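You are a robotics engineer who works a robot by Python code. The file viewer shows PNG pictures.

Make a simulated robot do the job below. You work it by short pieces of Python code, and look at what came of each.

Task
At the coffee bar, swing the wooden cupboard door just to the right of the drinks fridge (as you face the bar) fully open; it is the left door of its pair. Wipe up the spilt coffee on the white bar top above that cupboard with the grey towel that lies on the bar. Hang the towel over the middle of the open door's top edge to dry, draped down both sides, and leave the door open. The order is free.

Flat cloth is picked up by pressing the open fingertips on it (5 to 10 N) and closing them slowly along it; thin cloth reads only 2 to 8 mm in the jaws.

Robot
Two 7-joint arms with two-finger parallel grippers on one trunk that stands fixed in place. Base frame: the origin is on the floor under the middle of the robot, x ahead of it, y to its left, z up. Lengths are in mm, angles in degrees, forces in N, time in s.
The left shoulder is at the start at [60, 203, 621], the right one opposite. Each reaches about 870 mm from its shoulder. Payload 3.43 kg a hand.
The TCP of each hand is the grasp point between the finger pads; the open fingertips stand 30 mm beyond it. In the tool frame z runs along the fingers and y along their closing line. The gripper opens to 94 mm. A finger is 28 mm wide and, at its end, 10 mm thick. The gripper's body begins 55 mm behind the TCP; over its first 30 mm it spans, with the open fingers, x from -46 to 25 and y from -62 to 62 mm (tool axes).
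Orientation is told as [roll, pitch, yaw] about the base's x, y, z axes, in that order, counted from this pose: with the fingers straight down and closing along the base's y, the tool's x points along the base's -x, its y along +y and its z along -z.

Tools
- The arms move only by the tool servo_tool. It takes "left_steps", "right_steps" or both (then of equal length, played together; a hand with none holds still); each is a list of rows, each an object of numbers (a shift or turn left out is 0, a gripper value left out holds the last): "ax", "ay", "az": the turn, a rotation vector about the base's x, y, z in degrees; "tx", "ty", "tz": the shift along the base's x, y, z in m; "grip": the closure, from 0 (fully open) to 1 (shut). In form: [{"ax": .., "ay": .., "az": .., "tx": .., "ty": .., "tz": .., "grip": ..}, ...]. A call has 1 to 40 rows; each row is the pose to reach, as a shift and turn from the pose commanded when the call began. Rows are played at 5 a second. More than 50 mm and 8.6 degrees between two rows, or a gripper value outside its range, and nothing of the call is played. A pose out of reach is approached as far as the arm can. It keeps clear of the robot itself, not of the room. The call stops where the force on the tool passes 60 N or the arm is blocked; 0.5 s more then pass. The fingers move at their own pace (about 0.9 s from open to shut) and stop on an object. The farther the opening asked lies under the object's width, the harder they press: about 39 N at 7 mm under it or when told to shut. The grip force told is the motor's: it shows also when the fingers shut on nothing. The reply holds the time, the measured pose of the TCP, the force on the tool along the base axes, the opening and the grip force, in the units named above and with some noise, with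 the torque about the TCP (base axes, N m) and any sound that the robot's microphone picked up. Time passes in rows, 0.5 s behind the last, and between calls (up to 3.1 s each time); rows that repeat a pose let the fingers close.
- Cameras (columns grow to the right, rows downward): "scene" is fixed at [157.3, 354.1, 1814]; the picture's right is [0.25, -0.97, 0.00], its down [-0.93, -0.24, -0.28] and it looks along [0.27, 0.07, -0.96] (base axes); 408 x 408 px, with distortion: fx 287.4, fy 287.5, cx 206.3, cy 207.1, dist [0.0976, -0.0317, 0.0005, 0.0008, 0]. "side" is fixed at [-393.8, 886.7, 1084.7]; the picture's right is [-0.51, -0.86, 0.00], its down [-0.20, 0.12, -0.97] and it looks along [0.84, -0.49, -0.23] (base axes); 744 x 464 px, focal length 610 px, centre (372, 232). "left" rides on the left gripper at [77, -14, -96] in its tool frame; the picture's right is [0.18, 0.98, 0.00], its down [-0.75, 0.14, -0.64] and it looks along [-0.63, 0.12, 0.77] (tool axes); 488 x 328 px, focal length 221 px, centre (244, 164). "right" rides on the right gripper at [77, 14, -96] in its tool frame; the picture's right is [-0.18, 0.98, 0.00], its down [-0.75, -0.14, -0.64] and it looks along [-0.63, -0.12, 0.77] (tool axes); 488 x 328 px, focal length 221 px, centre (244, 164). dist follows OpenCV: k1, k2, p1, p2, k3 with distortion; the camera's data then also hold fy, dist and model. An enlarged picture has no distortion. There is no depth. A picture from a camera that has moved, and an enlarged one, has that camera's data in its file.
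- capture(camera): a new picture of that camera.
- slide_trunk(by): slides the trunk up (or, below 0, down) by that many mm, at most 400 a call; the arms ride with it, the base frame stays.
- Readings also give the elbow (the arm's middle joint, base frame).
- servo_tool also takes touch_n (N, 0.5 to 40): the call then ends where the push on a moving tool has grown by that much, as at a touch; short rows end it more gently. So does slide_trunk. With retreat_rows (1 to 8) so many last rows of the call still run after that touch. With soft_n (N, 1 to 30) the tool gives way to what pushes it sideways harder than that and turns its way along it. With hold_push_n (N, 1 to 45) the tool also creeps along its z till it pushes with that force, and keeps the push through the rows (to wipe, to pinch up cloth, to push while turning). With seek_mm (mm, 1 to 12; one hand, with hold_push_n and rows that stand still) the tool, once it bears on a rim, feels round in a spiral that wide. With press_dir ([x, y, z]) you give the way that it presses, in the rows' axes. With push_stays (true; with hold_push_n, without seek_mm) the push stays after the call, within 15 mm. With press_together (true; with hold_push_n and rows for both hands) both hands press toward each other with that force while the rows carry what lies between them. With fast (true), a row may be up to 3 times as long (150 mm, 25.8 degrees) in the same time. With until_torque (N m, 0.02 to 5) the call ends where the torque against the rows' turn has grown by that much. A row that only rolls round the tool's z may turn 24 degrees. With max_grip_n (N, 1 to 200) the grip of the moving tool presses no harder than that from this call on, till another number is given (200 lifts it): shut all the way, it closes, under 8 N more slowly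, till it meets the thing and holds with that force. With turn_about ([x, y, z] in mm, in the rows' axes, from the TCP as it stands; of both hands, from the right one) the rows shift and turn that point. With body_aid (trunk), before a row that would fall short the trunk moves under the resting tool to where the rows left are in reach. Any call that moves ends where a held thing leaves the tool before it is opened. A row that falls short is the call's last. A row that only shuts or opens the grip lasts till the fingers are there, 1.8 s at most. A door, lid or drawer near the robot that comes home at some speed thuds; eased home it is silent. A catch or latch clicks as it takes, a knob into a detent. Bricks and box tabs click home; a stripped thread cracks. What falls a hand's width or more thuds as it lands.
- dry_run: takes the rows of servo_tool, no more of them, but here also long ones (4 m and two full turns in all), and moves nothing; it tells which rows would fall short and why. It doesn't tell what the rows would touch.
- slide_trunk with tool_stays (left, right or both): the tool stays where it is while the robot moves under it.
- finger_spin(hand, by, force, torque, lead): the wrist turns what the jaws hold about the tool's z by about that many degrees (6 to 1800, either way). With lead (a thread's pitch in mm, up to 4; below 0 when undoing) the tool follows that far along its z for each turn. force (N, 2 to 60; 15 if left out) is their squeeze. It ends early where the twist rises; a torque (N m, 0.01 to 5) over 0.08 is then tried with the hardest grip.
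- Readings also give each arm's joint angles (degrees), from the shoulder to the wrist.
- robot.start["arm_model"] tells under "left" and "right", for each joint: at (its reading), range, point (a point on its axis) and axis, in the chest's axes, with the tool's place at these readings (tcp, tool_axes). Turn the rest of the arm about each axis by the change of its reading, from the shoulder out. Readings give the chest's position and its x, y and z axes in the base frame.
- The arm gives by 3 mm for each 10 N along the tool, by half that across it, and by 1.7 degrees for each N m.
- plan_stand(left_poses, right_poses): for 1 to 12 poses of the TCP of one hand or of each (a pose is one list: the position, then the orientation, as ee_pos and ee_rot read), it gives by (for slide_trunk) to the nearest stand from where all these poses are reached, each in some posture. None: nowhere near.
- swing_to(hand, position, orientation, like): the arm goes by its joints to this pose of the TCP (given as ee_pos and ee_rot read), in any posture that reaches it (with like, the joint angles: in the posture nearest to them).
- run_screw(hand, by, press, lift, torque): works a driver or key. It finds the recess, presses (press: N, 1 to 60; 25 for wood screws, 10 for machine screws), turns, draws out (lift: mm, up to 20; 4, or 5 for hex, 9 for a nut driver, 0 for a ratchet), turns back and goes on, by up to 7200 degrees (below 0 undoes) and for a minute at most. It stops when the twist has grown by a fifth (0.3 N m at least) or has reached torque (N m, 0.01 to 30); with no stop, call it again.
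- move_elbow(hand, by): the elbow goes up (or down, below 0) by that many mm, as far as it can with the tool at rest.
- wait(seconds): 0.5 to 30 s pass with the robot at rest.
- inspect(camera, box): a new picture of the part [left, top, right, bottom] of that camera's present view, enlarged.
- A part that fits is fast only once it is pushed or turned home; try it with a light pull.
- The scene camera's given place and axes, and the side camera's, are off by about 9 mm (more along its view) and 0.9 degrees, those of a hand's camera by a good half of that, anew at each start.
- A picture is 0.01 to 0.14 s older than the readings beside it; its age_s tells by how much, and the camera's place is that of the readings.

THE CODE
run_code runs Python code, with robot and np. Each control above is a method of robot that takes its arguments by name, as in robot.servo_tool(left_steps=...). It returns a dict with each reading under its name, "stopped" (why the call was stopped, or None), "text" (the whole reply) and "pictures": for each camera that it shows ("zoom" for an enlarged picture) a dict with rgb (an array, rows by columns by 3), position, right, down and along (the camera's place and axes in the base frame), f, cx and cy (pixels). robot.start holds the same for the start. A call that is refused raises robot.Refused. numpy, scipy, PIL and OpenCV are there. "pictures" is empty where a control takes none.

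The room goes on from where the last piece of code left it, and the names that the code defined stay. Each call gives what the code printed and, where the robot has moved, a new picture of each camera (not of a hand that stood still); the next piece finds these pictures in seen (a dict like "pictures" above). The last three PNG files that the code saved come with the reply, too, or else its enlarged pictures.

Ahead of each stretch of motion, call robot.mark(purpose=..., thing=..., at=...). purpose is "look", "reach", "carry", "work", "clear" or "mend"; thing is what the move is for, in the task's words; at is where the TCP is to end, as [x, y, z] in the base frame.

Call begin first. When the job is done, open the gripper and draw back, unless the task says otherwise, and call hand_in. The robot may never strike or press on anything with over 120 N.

Request:
begin()

```text
The code runs in /workdir/runs/start0.
t: 0.0
left_ee_pos: [425.1, 202.7, 888.5]
left_ee_rot: [0.0, 0.1, 0.0]
left_ft_force: [0.4, 0.2, -0.6]
left_wrist_torque: [0.02, 0.01, 0.04]
left_grip_width: 94.1
left_grip_force: 0.0
left_joint angles: [-26.2, 9.4, -2.5, 67.6, -19.2, 110.0, 18.1]
left_elbow: [142.4, 283.3, 950.2]
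right_ee_pos: [427.9, -202.1, 859.9]
right_ee_rot: [-0.1, 0.2, 0.0]
right_ft_force: [0.4, 0.1, -0.6]
right_wrist_torque: [-0.01, 0.01, 0.02]
right_grip_width: 94.1
right_grip_force: 0.1
right_joint angles: [-24.9, 7.6, -2.6, 74.9, -18.9, 104.3, 18.6]
right_elbow: [132.7, -287.9, 948.2]
trunk travel left (down, up): [-176.0, 74.0]
chest position: [4.4, -0.1, 626.2]
chest axes: [[1.0, 0.0, -0.0065], [0.0, 1.0, 0.0], [0.0065, 0.0, 1.0]]
at 0 s; pictures: scene, right, left, side
```

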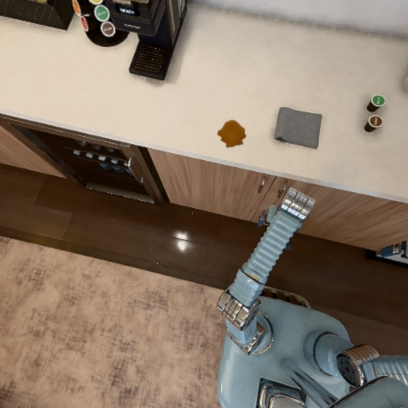

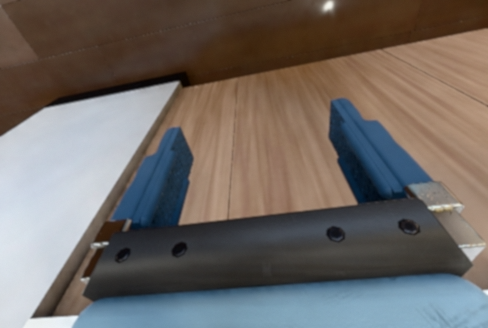

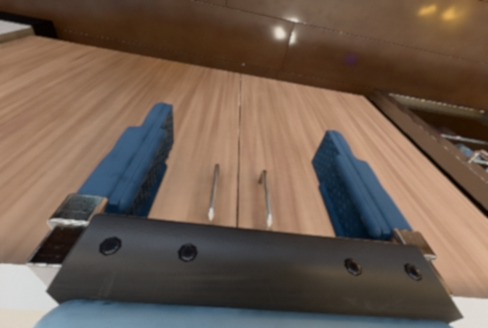

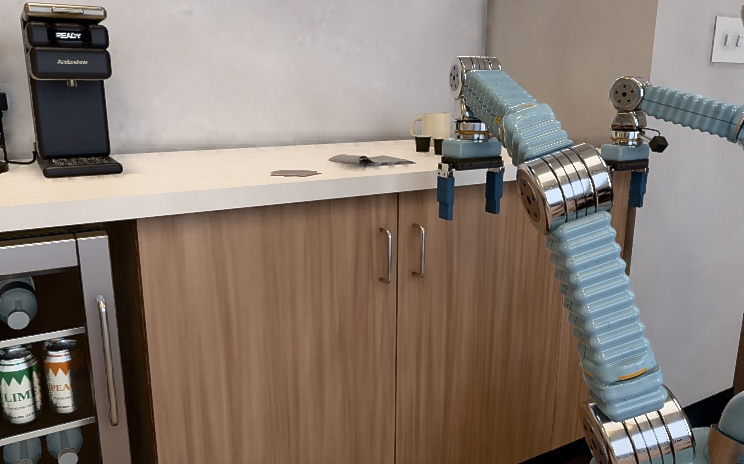

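```python
import json
s=robot.start
for k,v in s.items():
    if k not in('pictures','text'): print(k, v)
for c,p in s['pictures'].items():
    print(c,{k:v for k,v in p.items() if k!='rgb'})
r=robot.inspect(camera='scene',box=[200,80,340,220])
r2=robot.inspect(camera='side',box=[250,120,450,300])
r3=robot.inspect(camera='side',box=[70,180,250,360])
for x in (r,r2,r3): print({k:(v if k!='rgb' else v.shape) for k,v in x['pictures']['zoom'].items()})
```

```text
stopped None
t 0.0
left_ee_pos [425.1, 202.7, 888.5]
left_ee_rot [0.0, 0.1, 0.0]
left_ft_force [0.4, 0.2, -0.6]
left_wrist_torque [0.02, 0.01, 0.04]
left_grip_width 94.1
left_grip_force 0.0
left_joint angles [-26.2, 9.4, -2.5, 67.6, -19.2, 110.0, 18.1]
left_elbow [142.4, 283.3, 950.2]
right_ee_pos [427.9, -202.1, 859.9]
right_ee_rot [-0.1, 0.2, 0.0]
right_ft_force [0.4, 0.1, -0.6]
right_wrist_torque [-0.01, 0.01, 0.02]
right_grip_width 94.1
right_grip_force 0.1
right_joint angles [-24.9, 7.6, -2.6, 74.9, -18.9, 104.3, 18.6]
right_elbow [132.7, -287.9, 948.2]
trunk travel left (down, up) [-176.0, 74.0]
chest position [4.4, -0.1, 626.2]
chest axes [[1.0, 0.0, -0.0065], [0.0, 1.0, 0.0], [0.0065, 0.0, 1.0]]
arm_model {'left': {'at': [-26.18, 9.4, -2.54, 67.56, -19.22, 109.98, 18.07], 'range': [[-129.0, 129.0], [-84.0, 118.0], [-147.0, 147.0], [2.0, 147.0], [-164.0, 164.0], [-115.0, 115.0], [-172.0, 172.0]], 'point': [[57.0, 147.3, -157.8], [56.0, 202.8, -5.8], [70.5, 230.7, 92.3], [137.2, 280.1, 320.7], [219.6, 265.6, 388.7], [411.1, 202.8, 464.6], [412.0, 202.8, 394.6]], 'axis': [[-0.0061, 0.3429, 0.9394], [0.4432, 0.843, -0.3049], [-0.1405, -0.2706, -0.9524], [0.4035, 0.8628, -0.3046], [-0.8893, 0.2915, -0.3524], [0.3101, 0.9507, 0.0036], [-0.0118, 0.0001, 0.9999]], 'slides': [False, False, False, False, False, False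, False], 'tcp': [413.6, 202.8, 259.6], 'tool_axes': [[-0.9999, 0.0001, -0.0118], [0.0001, 1.0, 0.0], [0.0118, -0.0001, -0.9999]]}, 'right': {'at': [-24.92, 7.57, -2.61, 74.93, -18.87, 104.3, 18.64], 'range': [[-129.0, 129.0], [-84.0, 118.0], [-147.0, 147.0], [2.0, 147.0], [-164.0, 164.0], [-115.0, 115.0], [-172.0, 172.0]], 'point': [[57.0, -147.3, -157.8], [56.0, -202.8, -5.8], [67.7, -232.5, 92.1], [128.4, -287.0, 321.0], [216.5, -269.6, 380.6], [413.6, -202.8, 436.1], [414.5, -202.8, 366.1]], 'axis': [[0.0061, 0.3429, -0.9394], [-0.4234, 0.8519, 0.3083], [0.1134, -0.2878, 0.951], [-0.382, 0.871, 0.3091], [0.9152, 0.3098, 0.2579], [-0.3198, 0.9475, -0.0035], [0.0118, 0.0003, -0.9999]], 'slides': [False, False, False, False, False, False, False], 'tcp': [416.1, -202.8, 231.1], 'tool_axes': [[-0.9999, -0.0002, -0.0118], [-0.0002, 1.0, 0.0002], [0.0118, 0.0003, -0.9999]]}}
scene {'position': array([ 157.3,  354.1, 1814. ]), 'right': array([ 0.2537, -0.9673,  0.    ]), 'down': array([-0.9287, -0.2436, -0.2796]), 'along': array([ 0.2705,  0.0709, -0.9601]), 'f': 287.4, 'cx': 206.3, 'cy': 207.1, 'fy': 287.5, 'dist': array([ 0.0976, -0.0317,  0.0005,  0.0008,  0.    ]), 'model': 'radial', 'age_s': 0.066}
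right {'position': array([ 350.7, -188.8,  955.3]), 'right': array([ 0.1847,  0.9827, -0.0021]), 'down': array([ 0.7547, -0.1405,  0.6408]), 'along': array([ 0.6295, -0.12  , -0.7676]), 'f': 220.6, 'cx': 244.0, 'cy': 164.0, 'age_s': 0.03}
left {'position': array([347.6, 188.9, 983.5]), 'right': array([-1.839e-01,  9.829e-01,  5.000e-04]), 'down': array([0.7544, 0.1408, 0.6411]), 'along': array([ 0.6301,  0.1183, -0.7675]), 'f': 220.6, 'cx': 244.0, 'cy': 164.0, 'age_s': 0.017}
side {'position': array([-393.8,  886.7, 1084.7]), 'right': array([-0.506 , -0.8625,  0.    ]), 'down': array([-0.2012,  0.118 , -0.9724]), 'along': array([ 0.8387, -0.4921, -0.2332]), 'f': 610.2, 'cx': 372.0, 'cy': 232.0, 'age_s': 0.112}
{'position': array([ 157.3,  354.1, 1814. ]), 'right': array([ 0.2537, -0.9673,  0.    ]), 'down': array([-0.9287, -0.2436, -0.2796]), 'along': array([ 0.2705,  0.0709, -0.9601]), 'f': 850.3, 'cx': 19.4, 'cy': 369.7, 'age_s': 0.066, 'rgb': (408, 408, 3)}
{'position': array([-393.8,  886.7, 1084.7]), 'right': array([-0.506 , -0.8625,  0.    ]), 'down': array([-0.2012,  0.118 , -0.9724]), 'along': array([ 0.8387, -0.4921, -0.2332]), 'f': 1572.9, 'cx': 428.7, 'cy': 288.7, 'age_s': 0.112, 'rgb': (464, 744, 3)}
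{'position': array([-393.8,  886.7, 1084.7]), 'right': array([-0.506 , -0.8625,  0.    ]), 'down': array([-0.2012,  0.118 , -0.9724]), 'along': array([ 0.8387, -0.4921, -0.2332]), 'f': 1572.9, 'cx': 918.5, 'cy': 134.0, 'age_s': 0.112, 'rgb': (464, 744, 3)}
at 0 s; pictures: 002_zoom.png, 003_zoom.png, 004_zoom.png
```

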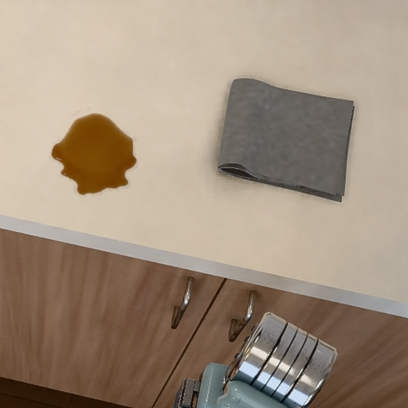

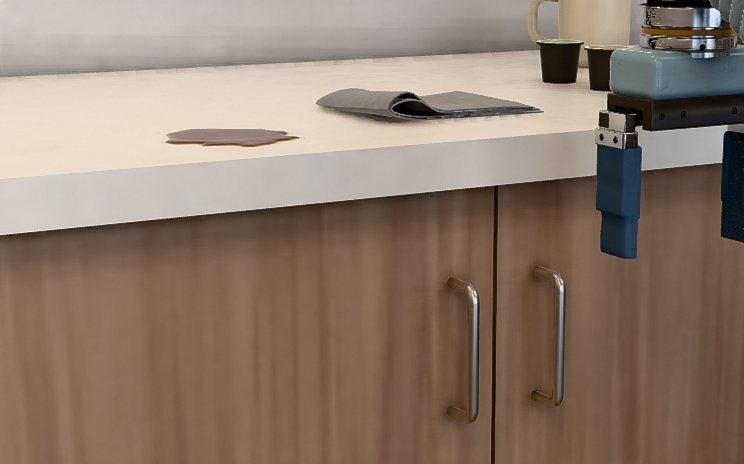

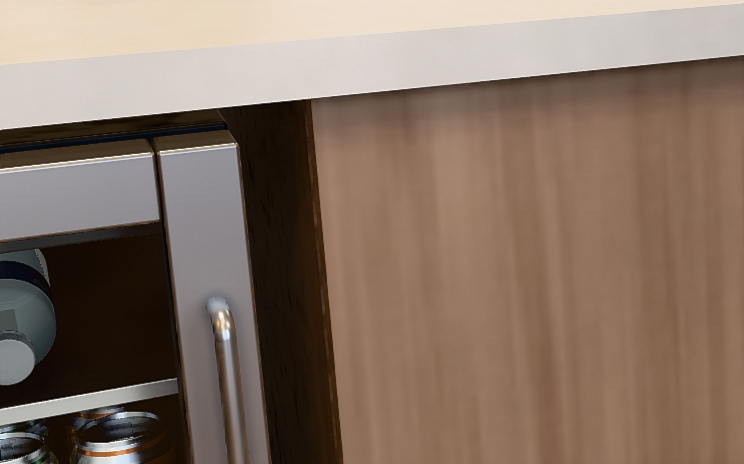

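```python
import cv2
from PIL import Image, ImageDraw
def ray(p,u,v):
    if 'dist' in p:
        K=np.array([[p['f'],0,p['cx']],[0,p.get('fy',p['f']),p['cy']],[0,0,1]])
        x,y=cv2.undistortPoints(np.array([[[u,v]]],float),K,np.array(p['dist']))[0,0]
    else:
        x=(u-p['cx'])/p['f']; y=(v-p['cy'])/p['f']
    d=np.array(p['right'])*x+np.array(p['down'])*y+np.array(p['along'])
    return np.array(p['position'],float), d/np.linalg.norm(d)
def onplane(p,u,v,val,ax=2):
    o,d=ray(p,u,v); return o+d*(val-o[ax])/d[ax]
def tri(*obs):
    A=np.zeros((3,3));b=np.zeros(3);rs=[]
    for p,u,v in obs:
        o,d=ray(p,u,v);M=np.eye(3)-np.outer(d,d);A+=M;b+=M@o;rs.append((o,M))
    X=np.linalg.solve(A,b)
    return X.round(1),[round(float(np.linalg.norm(M@(X-o))),1) for o,M in rs]
def proj(p,X):
    d=np.array(X,float)-p['position']; z=d@p['along']; x=d@p['right']/z; y=d@p['down']/z
    if 'dist' in p:
        k1,k2,p1,p2,k3=p['dist']; r2=x*x+y*y; k=1+k1*r2+k2*r2*r2
        x,y=x*k+2*p1*x*y+p2*(r2+2*x*x), y*k+p1*(r2+2*y*y)+2*p2*x*y
    return np.array([p['cx']+p['f']*x,p['cy']+p.get('fy',p['f'])*y])
Z_sc=r['pictures']['zoom'];Z_sd=r2['pictures']['zoom'];Z_sd2=r3['pictures']['zoom']
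P0=s['pictures']
a=robot.inspect(camera='scene',box=[260,92,336,168])['pictures']['zoom']
b=robot.inspect(camera='side',box=[310,125,434,202])['pictures']['zoom']
c=robot.inspect(camera='scene',box=[110,130,230,250])['pictures']['zoom']
print('handle top bend',tri((Z_sc,190,280),(Z_sd,473,293),(P0['left'],269,220)))
print('handle bottom bend',tri((Z_sc,186,304),(Z_sd,473,415),(P0['left'],264,172)))
print('handle bot base',tri((Z_sc,174,325),(Z_sd,451,411),(P0['left'],260,181)))
print('handle2 top bend',tri((Z_sc,253,293),(Z_sd,560,281),(P0['left'],211,215)))
print('towel near right corner',tri((Z_sc,341,201),(Z_sd,543,111)))
print('spill right',tri((Z_sc,127,183),(Z_sd,298,138)))
```

```text
handle top bend (array([605.8, 260.3, 798.5]), [14.7, 0.3, 14.6])
handle bottom bend (array([609.1, 255. , 699.2]), [22.8, 2.5, 21.2])
handle bot base (array([599.8, 263. , 706.4]), [21.9, 17.7, 6.4])
handle2 top bend (array([611.8, 177.4, 795.7]), [12.8, 2.6, 14.6])
towel near right corner (array([708.6, 116.6, 917.9]), [8.8, 8.8])
spill right (array([669.8, 365.1, 915.8]), [10.6, 10.6])
at 0 s; pictures: 005_zoom.png, 006_zoom.png, 007_zoom.png
```

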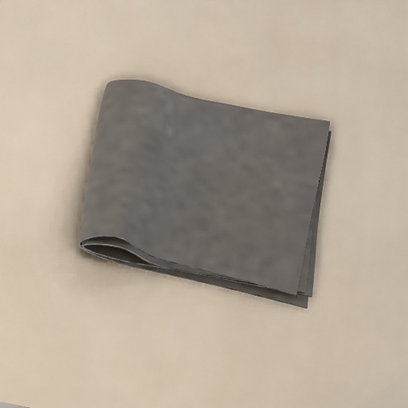

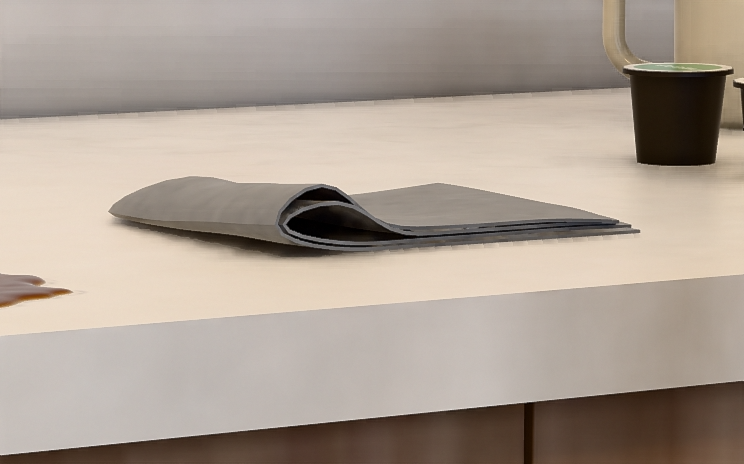

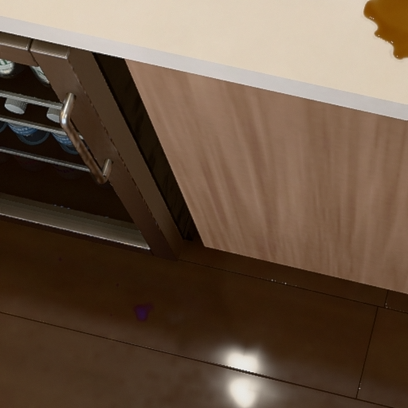

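```python
def Z(cam,box): return robot.inspect(camera=cam,box=box)['pictures']['zoom']
zl1=Z('left',[180,150,300,230])
zs1=Z('side',[410,160,534,237])
zs2=Z('side',[580,120,704,217])
```

```text
at 0 s; pictures: 008_zoom.png, 009_zoom.png, 010_zoom.png
```

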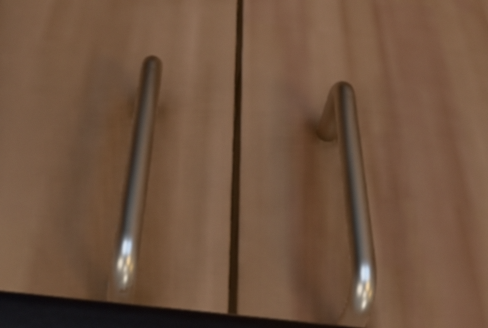

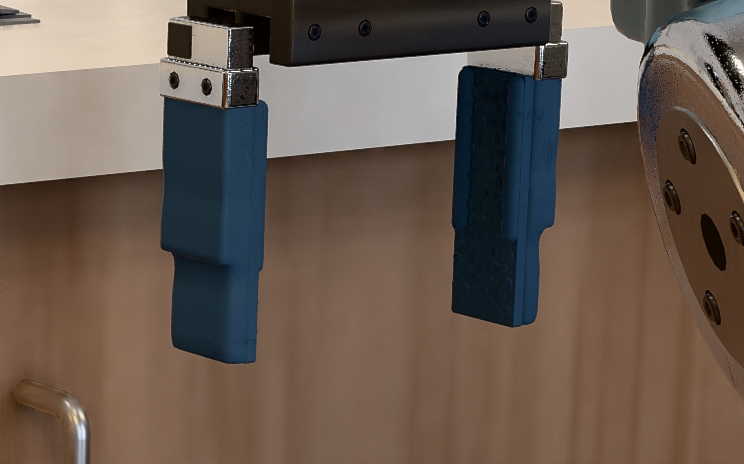

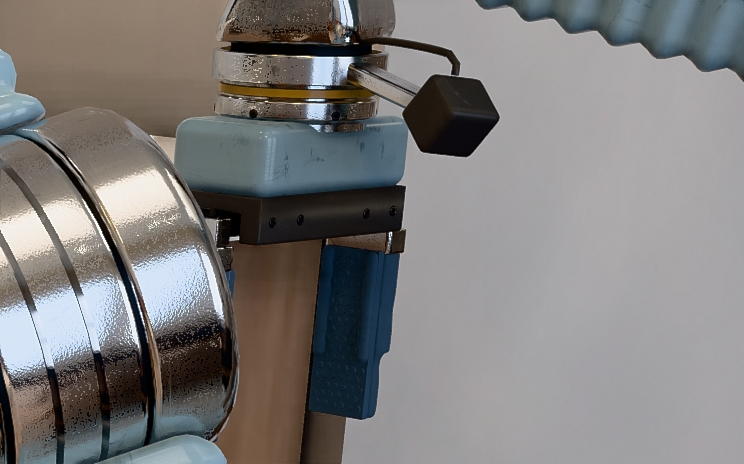

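```python
zl2=Z('left',[220,40,400,160])
zc1=Z('scene',[236,160,312,236])
zs3=Z('side',[340,215,464,292])
```

```text
at 0 s; pictures: 011_zoom.png, 012_zoom.png, 013_zoom.png
```

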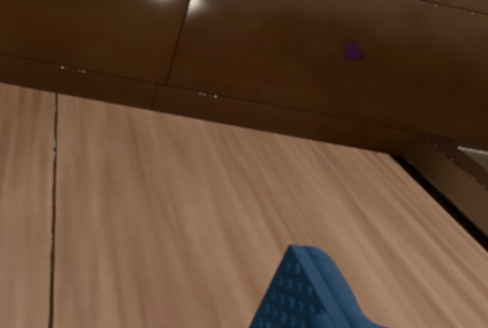

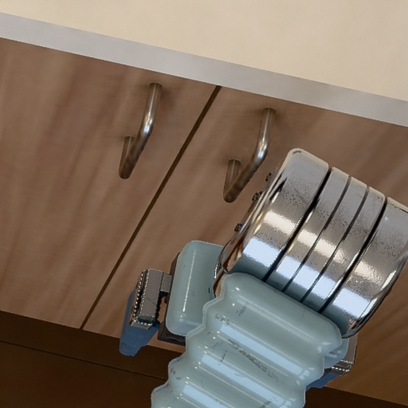

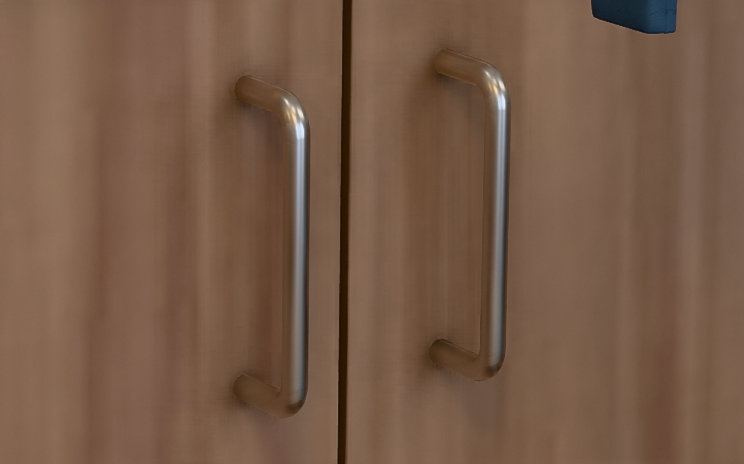

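```python
from scipy.spatial.transform import Rotation as Rot
from scipy.optimize import least_squares
R0=np.diag([-1.,1,-1])
def rpy2R(rpy): return Rot.from_euler('xyz',rpy,degrees=True).as_matrix()@R0
def R2rpy(R): return Rot.from_matrix(R@R0.T).as_euler('xyz',degrees=True)
def corr(p,d):
    # d: rotation (deg) and shift (mm) in the camera's own axes
    M=np.array([p['right'],p['down'],p['along']]).T
    M2=M@Rot.from_rotvec(np.radians(d[:3])).as_matrix()
    q=dict(p);q['right'],q['down'],q['along']=M2.T;q['position']=np.array(p['position'])+M@d[3:]
    return q
names=['psi','X0','ys','yh','zb','zt','zc','oh','dy','so','z1','z0','tx','ty','sx','sy','fw']
w0=np.array([0,640,220,670,100,915,877,20,40,30,800,700,708,116,670,365,10.])
def W(w):
    g=dict(zip(names,w)); c_,s_=np.cos(np.radians(g['psi'])),np.sin(np.radians(g['psi']))
    g['P']=lambda out,y,z: np.array([g['X0']-out*c_-(y-g['ys'])*s_, g['ys']+(y-g['ys'])*c_-out*s_, z])
    return g
extra=[]
def obs(g):
    P=g['P'];yl=g['ys']+g['dy'];yr=g['ys']-g['dy'];fw=g['fw']
    LT,LB,RT,RB=P(0,yl,g['z1']),P(0,yl,g['z0']),P(0,yr,g['z1']),P(0,yr,g['z0'])
    barL=(P(g['so'],yl,700),P(g['so'],yl,800));barR=(P(g['so'],yr,700),P(g['so'],yr,800))
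    seam=(P(0,g['ys'],300),P(0,g['ys'],800));hin=(P(0,g['yh'],300),P(0,g['yh'],800))
    ct=(P(g['oh'],200,g['zt']),P(g['oh'],600,g['zt']));cb=(P(g['oh'],200,g['zc']),P(g['oh'],600,g['zc']))
    O=[('side',zs3,LT,246,90,3),('side',zs3,LB,246,389,3),('side',zs3,RT,444,62,3),('side',zs3,RB,442,354,3),
    ('side',zs3,barL,298,200,2),('side',zs3,barL,295,350,2),('side',zs3,barR,497,150,2),('side',zs3,barR,493,320,2),('side',zs3,seam,347,10,2),('side',zs3,seam,342,455,2),
    ('scene',zc1,LT,156,88,2),('scene',zc1,LB,130,141,2),('scene',zc1,RT,270,113,2),('scene',zc1,RB,234,164,2),('scene',zc1,barL,137,150,2),('scene',zc1,barR,246,176,2),
    ('scene',zc1,seam,218,87,1.5),('scene',zc1,P(0,g['ys'],g['zb']),81,328,2),
    ('left',zl1,LB,326,130,4),('left',zl1,barL,348,130,2),('left',zl1,barL,360,240,2),('left',zl1,barR,146,110,2),('left',zl1,barR,130,230,2),('left',zl1,seam,240,10,1.5),('left',zl1,seam,232,305,1.5),
    ('left',zl2,P(0,g['ys'],g['zb']),57,93,1.5),('left',zl2,P(0,g['yh'],g['zb']),389,154,2),('left',zl2,hin,470,230,2),
    ('scene',c,P(0,g['yh'],g['zb']),205,246,2),('scene',c,hin,126,61,1.5),('scene',c,ct,0,12,2),('scene',c,ct,408,104,2),('scene',c,cb,0,31,2),('scene',c,cb,408,120,2),
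    ('scene',zc1,ct,0,12,2),('scene',zc1,ct,408,100,2),('scene',zc1,cb,0,37,2),('scene',zc1,cb,408,126,2),
    ('side',Z_sd2,hin,311,100,2),('side',Z_sd2,hin,342,460,2),('side',Z_sd2,ct,0,65,2),('side',Z_sd2,ct,744,4,2),('side',Z_sd2,cb,0,129,2),('side',Z_sd2,cb,744,57,2),
    ('side',Z_sd,ct,0,179,2),('side',Z_sd,ct,590,131,2),('side',Z_sd,cb,0,235,2),('side',Z_sd,cb,590,176,2),
    ('side',zs1,np.array([425.1-fw,249.7,858.5]),256,361,3),('side',zs1,np.array([425.1+fw,155.7,858.5]),452,312,3),('side',zs1,np.array([425.1-fw,155.7,858.5]),515,327,3),
    ('side',zs2,np.array([427.9+fw,-249.1,829.9]),309,411,3),('side',zs2,np.array([427.9-fw,-249.1,829.9]),362,419,3),
    ('left',zl2,np.array([425.1-fw,249.7,858.5]),290,245,4),('left',P0['left'],np.array([425.1-fw,155.7,858.5]),172,103,2),
    ('scene',zc1,np.array([425.1,259.7,858.5]),123,340,6),
    ('scene',a,np.array([g['tx'],g['ty'],g['zt']+1]),307,308,2),('side',b,np.array([g['tx'],g['ty'],g['zt']+1]),640,232,2),
    ('scene',Z_sc,np.array([g['sx'],g['sy'],g['zt']]),127,183,2),('side',Z_sd,np.array([g['sx'],g['sy'],g['zt']]),298,138,2)]
    L=dict(LT=LT,LB=LB,RT=RT,RB=RB,barL=barL,barR=barR,seam=seam,hin=hin,ct=ct,cb=cb)
    for cam,p,k,u,v,sg in extra: O.append((cam,p,L[k] if isinstance(k,str) else k,u,v,sg))
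    return O
cams=['scene','side','left']
def res(x,verbose=False):
    D={k:x[6*i:6*i+6] for i,k in enumerate(cams)};g=W(x[18:]);out=[]
    for cam,p,X,u,v,sg in obs(g):
        q=corr(p,D[cam])
        if isinstance(X,tuple):
            o,d=ray(q,u,v);n=np.cross(X[0]-o,X[1]-o);n/=np.linalg.norm(n);e=[q['f']*(n@d)/(d@q['along'])/sg]
        else: e=list((proj(q,X)-[u,v])/sg)
        if verbose and max(np.abs(e))>1.5: print(cam,u,v,np.round(e,1))
        out+=e
    for k in cams:
        f=1 if k!='left' else .55
        out+=list(D[k][:3]/(.55*f))+list(D[k][3:]/(np.array([5,5,9])*f))
    out.append((g['fw']-10)/2)
    return np.array(out)
def solve():
    global D,G,sol
    sol=least_squares(res,np.r_[np.zeros(18),w0]);res(sol.x,True)
    sd=np.sqrt(np.diag(np.linalg.inv(sol.jac.T@sol.jac)))
    D={k:sol.x[6*i:6*i+6] for i,k in enumerate(cams)};G=W(sol.x[18:])
    print('cost',sol.cost);print({k:v.round(2) for k,v in D.items()})
    print([(n,round(float(v),1),round(float(e),1)) for n,v,e in zip(names,sol.x[18:],sd[18:])])
solve()
A=corr(a,D['scene'])
for n,uv,h in [('near right',(307,308),1),('near right top',(297,295),6),('far right',(330,122),6),('far left',(107,82),14),('near left',(80,245),14)]: print(n,onplane(A,*uv,G['zt']+h).round(0))
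S=corr(Z_sc,D['scene'])
for uv in [(52,153),(137,160),(95,114),(85,194),(95,155)]: print(onplane(S,*uv,G['zt']).round(0))
S0=corr(P0['scene'],D['scene'])
for n,uv,h in [('pod',(375,122),45),('pod',(377,101),45),('machine',(164,79),20),('machine',(130,71),20)]: print(n,onplane(S0,*uv,G['zt']+h).round(0))
```

```text
cost 13.690455763725629
{'scene': array([ 0.36, -0.63,  0.45, -5.17, -4.08,  4.27]), 'side': array([-0.09,  0.01, -0.24,  3.79,  2.18,  4.69]), 'left': array([-0.14, -0.05,  0.12, -3.55, -1.55,  5.15])}
[('psi', 0.4, 0.2), ('X0', 620.9, 2.1), ('ys', 225.9, 1.0), ('yh', 724.7, 3.0), ('zb', 126.6, 6.8), ('zt', 913.8, 1.2), ('zc', 877.7, 1.3), ('oh', 23.5, 1.3), ('dy', 39.8, 0.3), ('so', 31.9, 0.9), ('z1', 800.0, 1.4), ('z0', 695.2, 1.7), ('tx', 704.9, 2.9), ('ty', 125.6, 1.6), ('sx', 669.9, 3.4), ('sy', 372.4, 2.1), ('fw', 13.1, 0.6)]
near right [706. 126. 915.]
near right top [710. 135. 920.]
far right [840. 132. 920.]
far left [829. 279. 928.]
near left [707. 274. 928.]
[687. 468. 914.]
[703. 368. 914.]
[752. 430. 914.]
[644. 417. 914.]
[697. 417. 914.]
pod [817. -24. 959.]
pod [897. -21. 959.]
machine [840. 704. 934.]
machine [841. 833. 934.]
at 0 s; pictures: none, as the robot has not moved
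```

```python
AM=s['arm_model']['left']
q0=np.array(AM['at']);QP=np.array(AM['point']);QA=np.array(AM['axis']);QR=np.array(AM['range'])
chest_p=np.array(s['chest position']);chest_R=np.array(s['chest axes']).T
def fk(q,dz=0):
    R=np.eye(3);t=np.zeros(3);pts=[]
    for i in range(7):
        pts.append(R@QP[i]+t)
        Ri=Rot.from_rotvec(QA[i]/np.linalg.norm(QA[i])*np.radians(q[i]-q0[i])).as_matrix()
        t=t+R@(QP[i]-Ri@QP[i]);R=R@Ri
    p=R@np.array(AM['tcp'])+t;Rt=R@np.array(AM['tool_axes']).T
    f=lambda x:chest_R@x+chest_p+[0,0,dz]
    return f(p),chest_R@Rt,[f(x) for x in pts]
def ik(p,R,qi,dz=0):
    def e(q):
        pp,RR,_=fk(q,dz);return np.r_[pp-p,3*np.degrees(Rot.from_matrix(RR@R.T).as_rotvec()),0.02*(q-qi)]
    so=least_squares(e,np.clip(qi,QR[:,0]+1,QR[:,1]-1),bounds=(QR[:,0],QR[:,1]))
    return so.x,np.linalg.norm(so.fun[:6])
def Rx(d):return Rot.from_euler('x',d,degrees=True).as_matrix()
def Ry(d):return Rot.from_euler('y',d,degrees=True).as_matrix()
def Rz(d):return Rot.from_euler('z',d,degrees=True).as_matrix()
def ori(tilt,yaw,roll=0): return Rz(yaw)@Ry(-tilt)@R0@Rz(roll)
cmd={'p':np.array(s['left_ee_pos']),'R':rpy2R(s['left_ee_rot'])}
def rows_of(poses,base=None):
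    base=base or cmd;out=[]
    for P in poses:
        t=(np.array(P[0])-base['p'])/1000;rv=np.degrees(Rot.from_matrix(P[1]@base['R'].T).as_rotvec())
        d=dict(tx=t[0],ty=t[1],tz=t[2],ax=rv[0],ay=rv[1],az=rv[2])
        if len(P)>2 and P[2] is not None:d['grip']=min(1,max(0,P[2]))
        out.append({k:float(v) for k,v in d.items()})
    return out
H=G['P'](-4,G['yh']-2,0);BAR=G['P'](G['so'],G['ys']+G['dy'],752)
print(H,BAR,fk(q0)[0])
def door(p,phi): return H+Rz(-phi)@(np.array(p)-H)
for tilt in(50,60):
  for k in (1,.5):
    q=q0.copy();poses=[]
    for phi in range(0,51,10):
        R=ori(tilt,-k*phi);p=door(BAR,phi)-12*R[:,2];q,e=ik(p,R,q);poses.append((p,R))
        print(tilt,k,phi,p.round(),q.round(),round(e,1),fk(q)[2][3].round())
    print(robot.dry_run(left_steps=rows_of(poses))['text'])
for tilt in(40,45,50,55):
    for x in(730,750,770):
        R=ori(tilt,0);p=np.array([x,170,916])-30*R[:,2]-13*R[:,0]
        q,e=ik(p,R,q0,74);print(tilt,x,q.round(),round(e,1),robot.plan_stand(left_poses=[list(p)+list(R2rpy(R))]).get('by'))
```

```text
[621.26838554 722.76186528   0.        ] [588.69758017 265.49218578 752.        ] [419.6874 202.7    883.1116]
50 1 0 [580. 265. 760.] [-17.   3. -12. 106. -39.  26.  24.] 0.0 [111. 313. 943.]
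50 1 10 [501. 280. 760.] [-26. -12. -23. 117. -26.  27.   0.] 0.0 [ 32. 348. 932.]
50 1 20 [426. 307. 760.] [-34. -28. -31. 122. -21.  36. -17.] 0.0 [-39. 397. 888.]
50 1 30 [356. 348. 760.] [-38. -42. -36. 122. -20.  52. -31.] 0.0 [-92. 434. 827.]
50 1 40 [295. 399. 760.] [-41. -52. -39. 115. -19.  70. -44.] 0.0 [-118.  455.  774.]
50 1 50 [244. 461. 760.] [-45. -57. -44. 102. -19.  89. -56.] 0.0 [-117.  472.  742.]
every row is in reach
50 0.5 0 [580. 265. 760.] [-17.   3. -12. 106. -39.  26.  24.] 0.0 [111. 313. 943.]
50 0.5 10 [501. 279. 760.] [-20. -11. -15. 118. -34.  27.  14.] 0.0 [ 32. 340. 936.]
50 0.5 20 [425. 306. 760.] [-25. -27. -22. 126. -31.  33.   1.] 0.0 [-46. 374. 900.]
50 0.5 30 [356. 345. 760.] [-29. -42. -27. 128. -29.  44. -11.] 0.0 [-111.  404.  842.]
50 0.5 40 [294. 397. 760.] [-31. -54. -31. 124. -27.  59. -24.] 0.0 [-152.  420.  784.]
50 0.5 50 [242. 458. 760.] [-33. -61. -35. 114. -27.  73. -36.] 0.0 [-167.  432.  742.]
every row is in reach
60 1 0 [578. 265. 758.] [-16.   0. -12. 114. -70.  14.  54.] 0.1 [ 97. 318. 943.]
60 1 10 [500. 280. 758.] [-42. -18. -37. 124. -52.  16.  23.] 0.0 [ 18. 381. 913.]
60 1 20 [425. 308. 758.] [-51. -40. -41. 129. -46.  32.   2.] 0.0 [-46. 459. 825.]
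60 1 30 [355. 348. 758.] [-54. -58. -39. 126. -38.  51. -15.] 0.0 [-84. 496. 732.]
60 1 40 [294. 400. 758.] [-55. -69. -37. 117. -32.  72. -30.] 0.0 [-98. 505. 671.]
60 1 50 [243. 462. 758.] [-58. -73. -37. 103. -28.  92. -42.] 0.0 [-90. 512. 646.]
every row is in reach
60 0.5 0 [578. 265. 758.] [-16.   0. -12. 114. -70.  14.  54.] 0.1 [ 97. 318. 943.]
60 0.5 10 [499. 279. 758.] [-26. -15. -22. 126. -59.  14.  36.] 0.0 [ 16. 353. 927.]
60 0.5 20 [424. 306. 758.] [-37. -34. -30. 132. -52.  25.  18.] 0.0 [-61. 413. 866.]
60 0.5 30 [354. 346. 758.] [-41. -53. -31. 133. -45.  41.   2.] 0.0 [-119.  453.  776.]
60 0.5 40 [293. 397. 758.] [-43. -67. -31. 128. -40.  58. -13.] 0.0 [-150.  465.  700.]
60 0.5 50 [241. 458. 758.] [-44. -74. -32. 117. -36.  74. -26.] 0.0 [-156.  469.  656.]
every row is in reach
40 730 [-19.  50.  -5.  13. -23.  81.   5.] 3.7 None
40 750 [-18.  51.  -5.  13. -22.  77.   5.] 13.9 None
40 770 [-17.  52.  -5.  13. -22.  73.   5.] 24.4 None
45 730 [-19.  38.  -4.  37. -26.  65.  11.] 0.0 None
45 750 [-18.  51.  -4.  14. -23.  75.   6.] 0.7 None
45 770 [-17.  52.  -5.  13. -23.  72.   5.] 11.2 None
50 730 [-20.  32.  -4.  50. -30.  54.  16.] 0.0 None
50 750 [-19.  38.  -4.  40. -28.  58.  13.] 0.0 None
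50 770 [-18.  47.  -4.  24. -25.  64.   8.] 0.0 None
55 730 [-21.  28.  -6.  60. -34.  45.  21.] 0.0 None
55 750 [-20.  33.  -5.  52. -31.  47.  18.] 0.0 None
55 770 [-19.  38.  -5.  43. -29.  50.  14.] 0.0 None
at 0 s; pictures: scene, side
```

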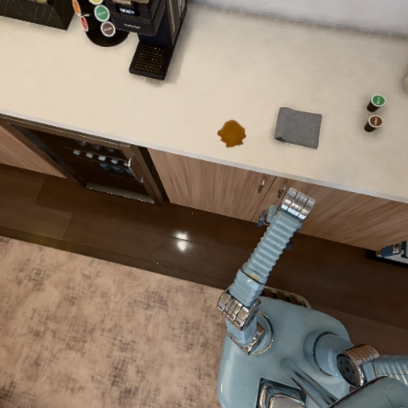

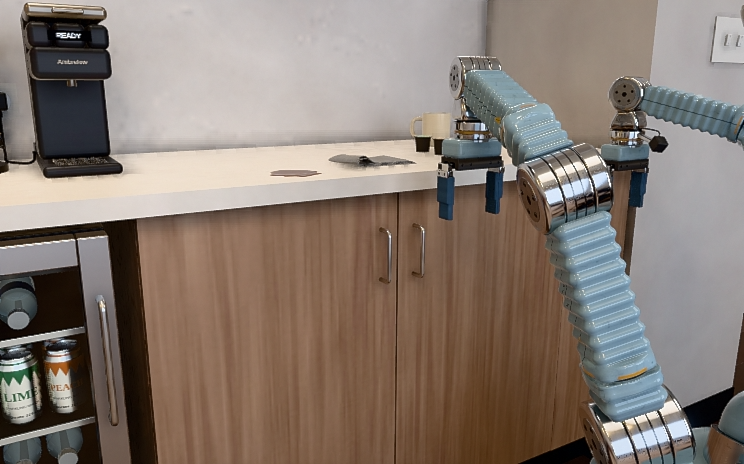

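```python
for tilt in(45,50,55,60):
    for x in(730,750,770):
        R=ori(tilt,0);p=np.array([x,170,916])-30*R[:,2]-13*R[:,0]
        r_=robot.plan_stand(left_poses=[[float(v) for v in list(p)+list(R2rpy(R))]])
        print(tilt,x,r_['text'],'|',robot.dry_run(left_steps=rows_of([(p,R)]))['text'])
print(r_)
```

```text
45 730 by: None | left hand would fall short: row 1 (row 1: the arm is stretched; short by 85.0 mm and 12.0 degrees; the last pose is in reach with the trunk moved by 50.0 mm; with body_aid the robot looks for a place from which the rows are in reach)
45 750 by: None | left hand would fall short: row 1 (row 1: the arm is stretched; short by 124.0 mm and 18.0 degrees; no clear posture reaches the last pose from here; it does with the tool turned by [0.0, -30.0, 0.0] degrees about the base axes; with body_aid the robot looks for a place from which the rows are in reach)
45 770 by: None | left hand would fall short: row 1 (row 1: the arm is stretched; short by 159.0 mm and 21.0 degrees; no clear posture reaches the last pose from here; with body_aid the robot looks for a place from which the rows are in reach)
50 730 by: None | left hand would fall short: row 1 (row 1: the arm is stretched; short by 14.0 mm and 2.0 degrees; the last pose is in reach with the trunk moved by 50.0 mm; with body_aid the robot looks for a place from which the rows are in reach)
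50 750 by: None | left hand would fall short: row 1 (row 1: the arm is stretched; short by 69.0 mm and 10.0 degrees; the last pose is in reach with the trunk moved by 50.0 mm; with body_aid the robot looks for a place from which the rows are in reach)
50 770 by: None | left hand would fall short: row 1 (row 1: the arm is stretched; short by 115.0 mm and 17.0 degrees; no clear posture reaches the last pose from here; it does with the tool turned by [0.0, -30.0, 0.0] degrees about the base axes; with body_aid the robot looks for a place from which the rows are in reach)
55 730 by: None | every row is in reach
55 750 by: None | every row is in reach
55 770 by: None | left hand would fall short: row 1 (row 1: the arm is stretched; short by 56.0 mm and 9.0 degrees; the last pose is in reach with the trunk moved by 50.0 mm; with body_aid the robot looks for a place from which the rows are in reach)
60 730 by: None | every row is in reach
60 750 by: None | every row is in reach
60 770 by: None | every row is in reach
{'stopped': None, 'text': 'by: None', 'by': None, 'pictures': {}}
at 0 s; pictures: scene, side
```

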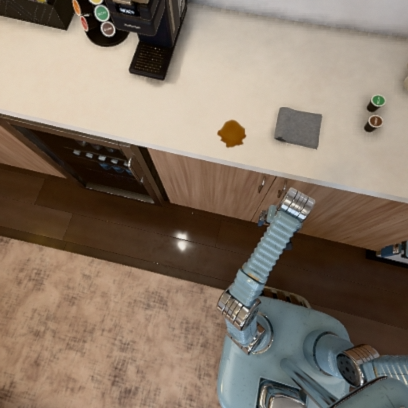

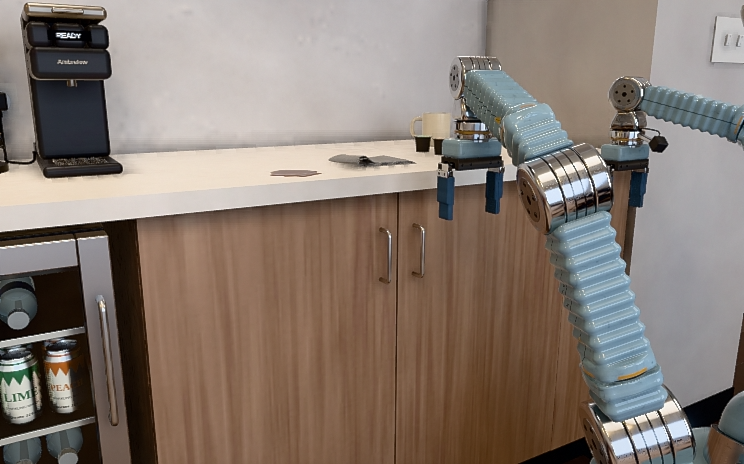

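```python
from scipy.interpolate import CubicSpline, PchipInterpolator
cmd['g']=0.0
def path(wps,v=28,w=6,n=None):
    # smooth rows through waypoints (pos,R,grip), eased at both ends
    Ps=[cmd['p']]+[np.array(x[0],float) for x in wps];Rs=[cmd['R']]+[x[1] for x in wps];gs=[cmd['g']]
    for x in wps: gs.append(x[2] if len(x)>2 and x[2] is not None else gs[-1])
    d=[0]
    for i in range(1,len(Ps)):
        d.append(d[-1]+max(np.linalg.norm(Ps[i]-Ps[i-1])/v,np.degrees(Rot.from_matrix(Rs[i]@Rs[i-1].T).magnitude())/w,1e-2))
    rv=[Rot.from_matrix(R@Rs[0].T).as_rotvec() for R in Rs]
    f=PchipInterpolator(d,np.c_[Ps,rv,gs]);n=n or int(np.ceil(d[-1]))+2
    vel=np.minimum(1,np.minimum(np.arange(1,n+1),np.arange(n,0,-1))/3);u=np.cumsum(vel)/vel.sum()*d[-1]
    useg=np.ptp(gs)>0
    return [(y[:3],Rot.from_rotvec(y[3:6]).as_matrix()@Rs[0],y[6] if useg else None) for y in f(u)]
def show(r):
    print('t',r['t'],'stopped',r['stopped'],'pos',r['left_ee_pos'],'rot',r['left_ee_rot'],'F',r['left_ft_force'],'T',r['left_wrist_torque'],'w',r['left_grip_width'],r['left_grip_force'],'q',r['left_joint angles'],'trunk',r['trunk travel left (down, up)'])
    for l in r['text'].split('\n'):
        if not l.startswith(('t:','left_','right_','trunk','chest')): print('  >',l)
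def go(poses,sync=False,**kw):
    global last
    last=r=robot.servo_tool(left_steps=rows_of(poses),**kw);show(r)
    for P in poses:
        if len(P)>2 and P[2] is not None: cmd['g']=P[2]
    if r['stopped'] or sync or np.linalg.norm(np.array(r['left_ee_pos'])-poses[-1][0])>8:
        cmd['p']=np.array(r['left_ee_pos']);cmd['R']=rpy2R(r['left_ee_rot'])
    else: cmd['p']=np.array(poses[-1][0],float);cmd['R']=poses[-1][1]
    return r
def dry(poses): print(len(poses),'rows:',robot.dry_run(left_steps=rows_of(poses))['text'])
def mark(p,t,at): robot.mark(purpose=p,thing=t,at=[round(float(x),1) for x in at])
Rg=ori(57,0);pg=BAR-14*Rg[:,2]
pre=pg+np.array([-48,0,22])
ps=path([(pre,Rg,0.5)]);dry(ps)
mark('reach','handle of the cupboard door',pg)
r=go(ps)
zl3=Z('left',[140,60,380,220]);zs4=Z('side',[350,200,536,316])
L=corr(zl3,D['left']);print(proj(L,BAR+[0,0,-40]),proj(L,BAR),proj(L,pre+30*Rg[:,2]+13*Rg[:,0]))
```

```text
12 rows: every row is in reach
t 4.0 stopped None pos [526.1, 265.5, 781.0] rot [0.2, -57.0, -0.1] F [0.0, 0.3, 0.1] T [0.01, 0.0, -0.04] w 46.1 0.0 q [-13.3, -9.5, -5.8, 119.1, -56.9, 21.3, 41.0] trunk [-176.0, 74.0]
  > left joints allow a turn about the tool's z of: [220.0, -240.0]
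[233.49529765  15.60085599] [217.71858027 119.91320923] [232.22502393 117.89622963]
at 4 s; pictures: scene, left, side, 058_zoom.png, 059_zoom.png
```

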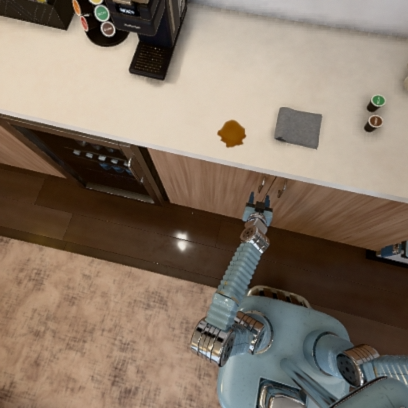

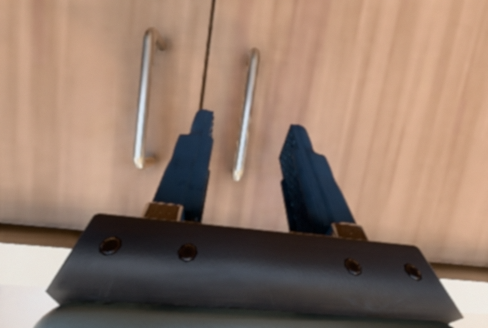

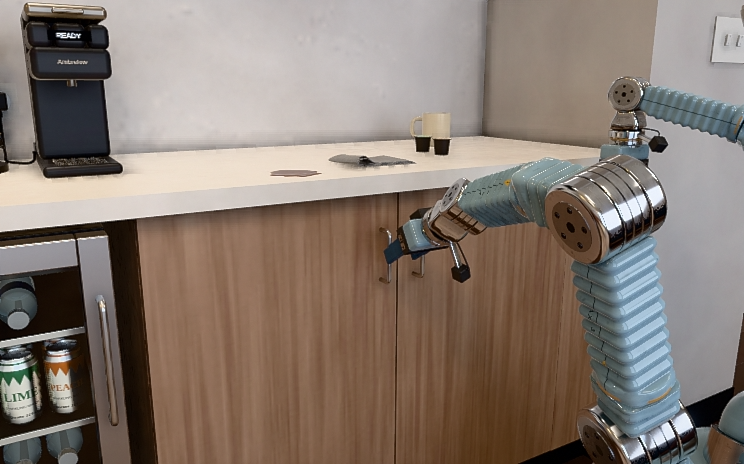

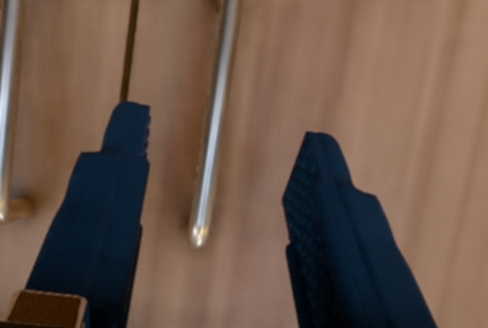

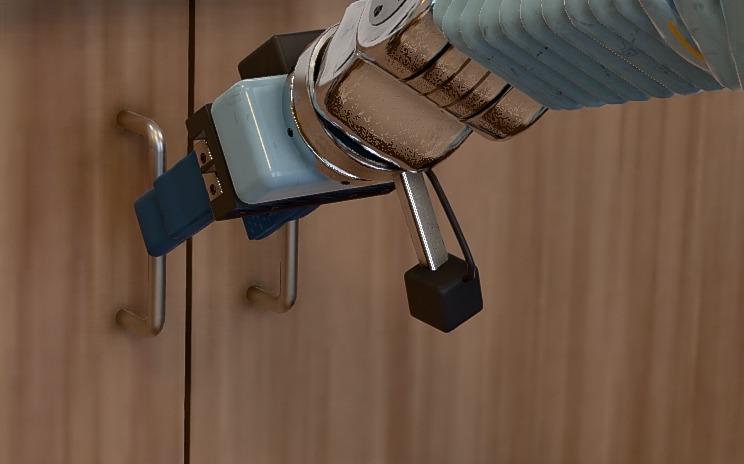

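```python
Lp=seen['left']
extra+= [('left',zl3,'barL',230,16,1.5),('left',zl3,'barL',204,200,1.5),('left',zl3,'seam',134,5,1.5),('left',zl3,'seam',124,95,1.5),('left',Lp,'RB',163,44,2),('left',Lp,'RT',151,160,2),('left',Lp,'barR',145,80,1),('left',Lp,'barR',140,140,1)]
solve()
L=corr(Lp,D['left']);print('door top',onplane(L,20,224,G['X0'],0),onplane(L,470,265,G['X0'],0))
H=G['P'](-4,G['yh']-2,0);BAR=G['P'](G['so'],G['ys']+G['dy'],752);pg=BAR-14*Rg[:,2];print(H,BAR)
ps=path([(pg,Rg)],v=16)
ps=[(p,R,None) for p,R,_ in ps]+[(pg,Rg,1.0)]
r=go(ps,max_grip_n=30)
```

```text
cost 15.534128479985416
{'scene': array([ 0.37, -0.58,  0.61, -5.08, -4.28,  7.16]), 'side': array([-0.04,  0.13, -0.18,  2.3 ,  2.64,  9.24]), 'left': array([-0.14, -0.2 ,  0.33, -3.01, -1.74,  5.36])}
[('psi', 0.2, 0.2), ('X0', 620.2, 1.7), ('ys', 225.1, 0.7), ('yh', 722.1, 2.3), ('zb', 129.8, 6.3), ('zt', 913.9, 1.1), ('zc', 877.8, 1.2), ('oh', 23.4, 1.3), ('dy', 39.7, 0.3), ('so', 31.8, 0.8), ('z1', 800.6, 1.1), ('z0', 696.4, 1.3), ('tx', 703.9, 2.5), ('ty', 124.8, 1.5), ('sx', 669.6, 3.1), ('sy', 370.9, 1.9), ('fw', 13.2, 0.6)]
door top [620.24141965  77.42285235 874.60719919] [620.24141965 551.09101751 874.14198793]
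[622.09172769 720.08821617   0.        ] [588.22622005 264.66664307 752.        ]
t 7.3 stopped None pos [574.9, 265.9, 759.1] rot [0.0, -57.2, -0.2] F [0.3, 0.2, 2.9] T [0.02, -0.13, 0.1] w 8.8 27.4 q [-11.4, -0.7, -7.0, 114.1, -61.1, 16.4, 45.1] trunk [-176.0, 74.0]
  > left joints allow a turn about the tool's z of: [210.0, -130.0]
at 7 s; pictures: scene, left, side
```

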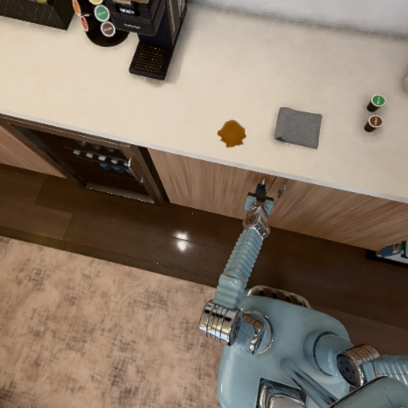

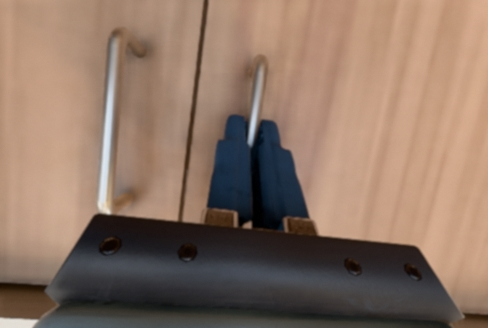

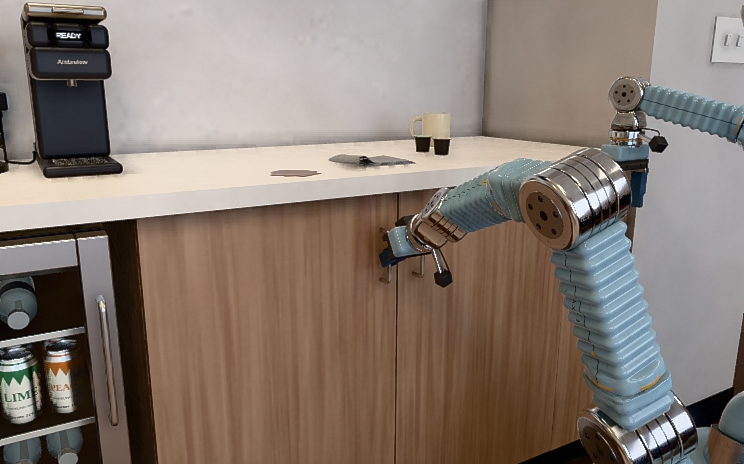

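```python
def ease(n,k=4):
    vel=np.minimum(1,np.minimum(np.arange(1,n+1),np.arange(n,0,-1))/k);return np.cumsum(vel)/vel.sum()
ps=[]
for phi in 44*ease(22,5):
    R=ori(57,-0.6*phi);ps.append((door(BAR,phi)-14*R[:,2],R,None))
dry(ps)
mark('work','cupboard door',ps[-1][0])
r=go(ps,soft_n=8,sync=True);print(ps[-1][0], cmd['p']+14*cmd['R'][:,2])
```

```text
22 rows: every row is in reach
t 12.2 stopped None pos [268.0, 421.5, 757.9] rot [0.3, -57.2, -27.0] F [-1.8, -0.9, 2.5] T [0.05, 0.03, -0.05] w 8.8 27.6 q [-36.5, -65.1, -34.7, 121.8, -27.6, 64.1, -32.0] trunk [-176.0, 74.0]
  > left joints allow a turn about the tool's z of: [170.0, -280.0]
[270.85161307 421.23094519 759.62494649] [278.51843995 416.22285759 750.31618901]
at 12 s; pictures: scene, left, side
```

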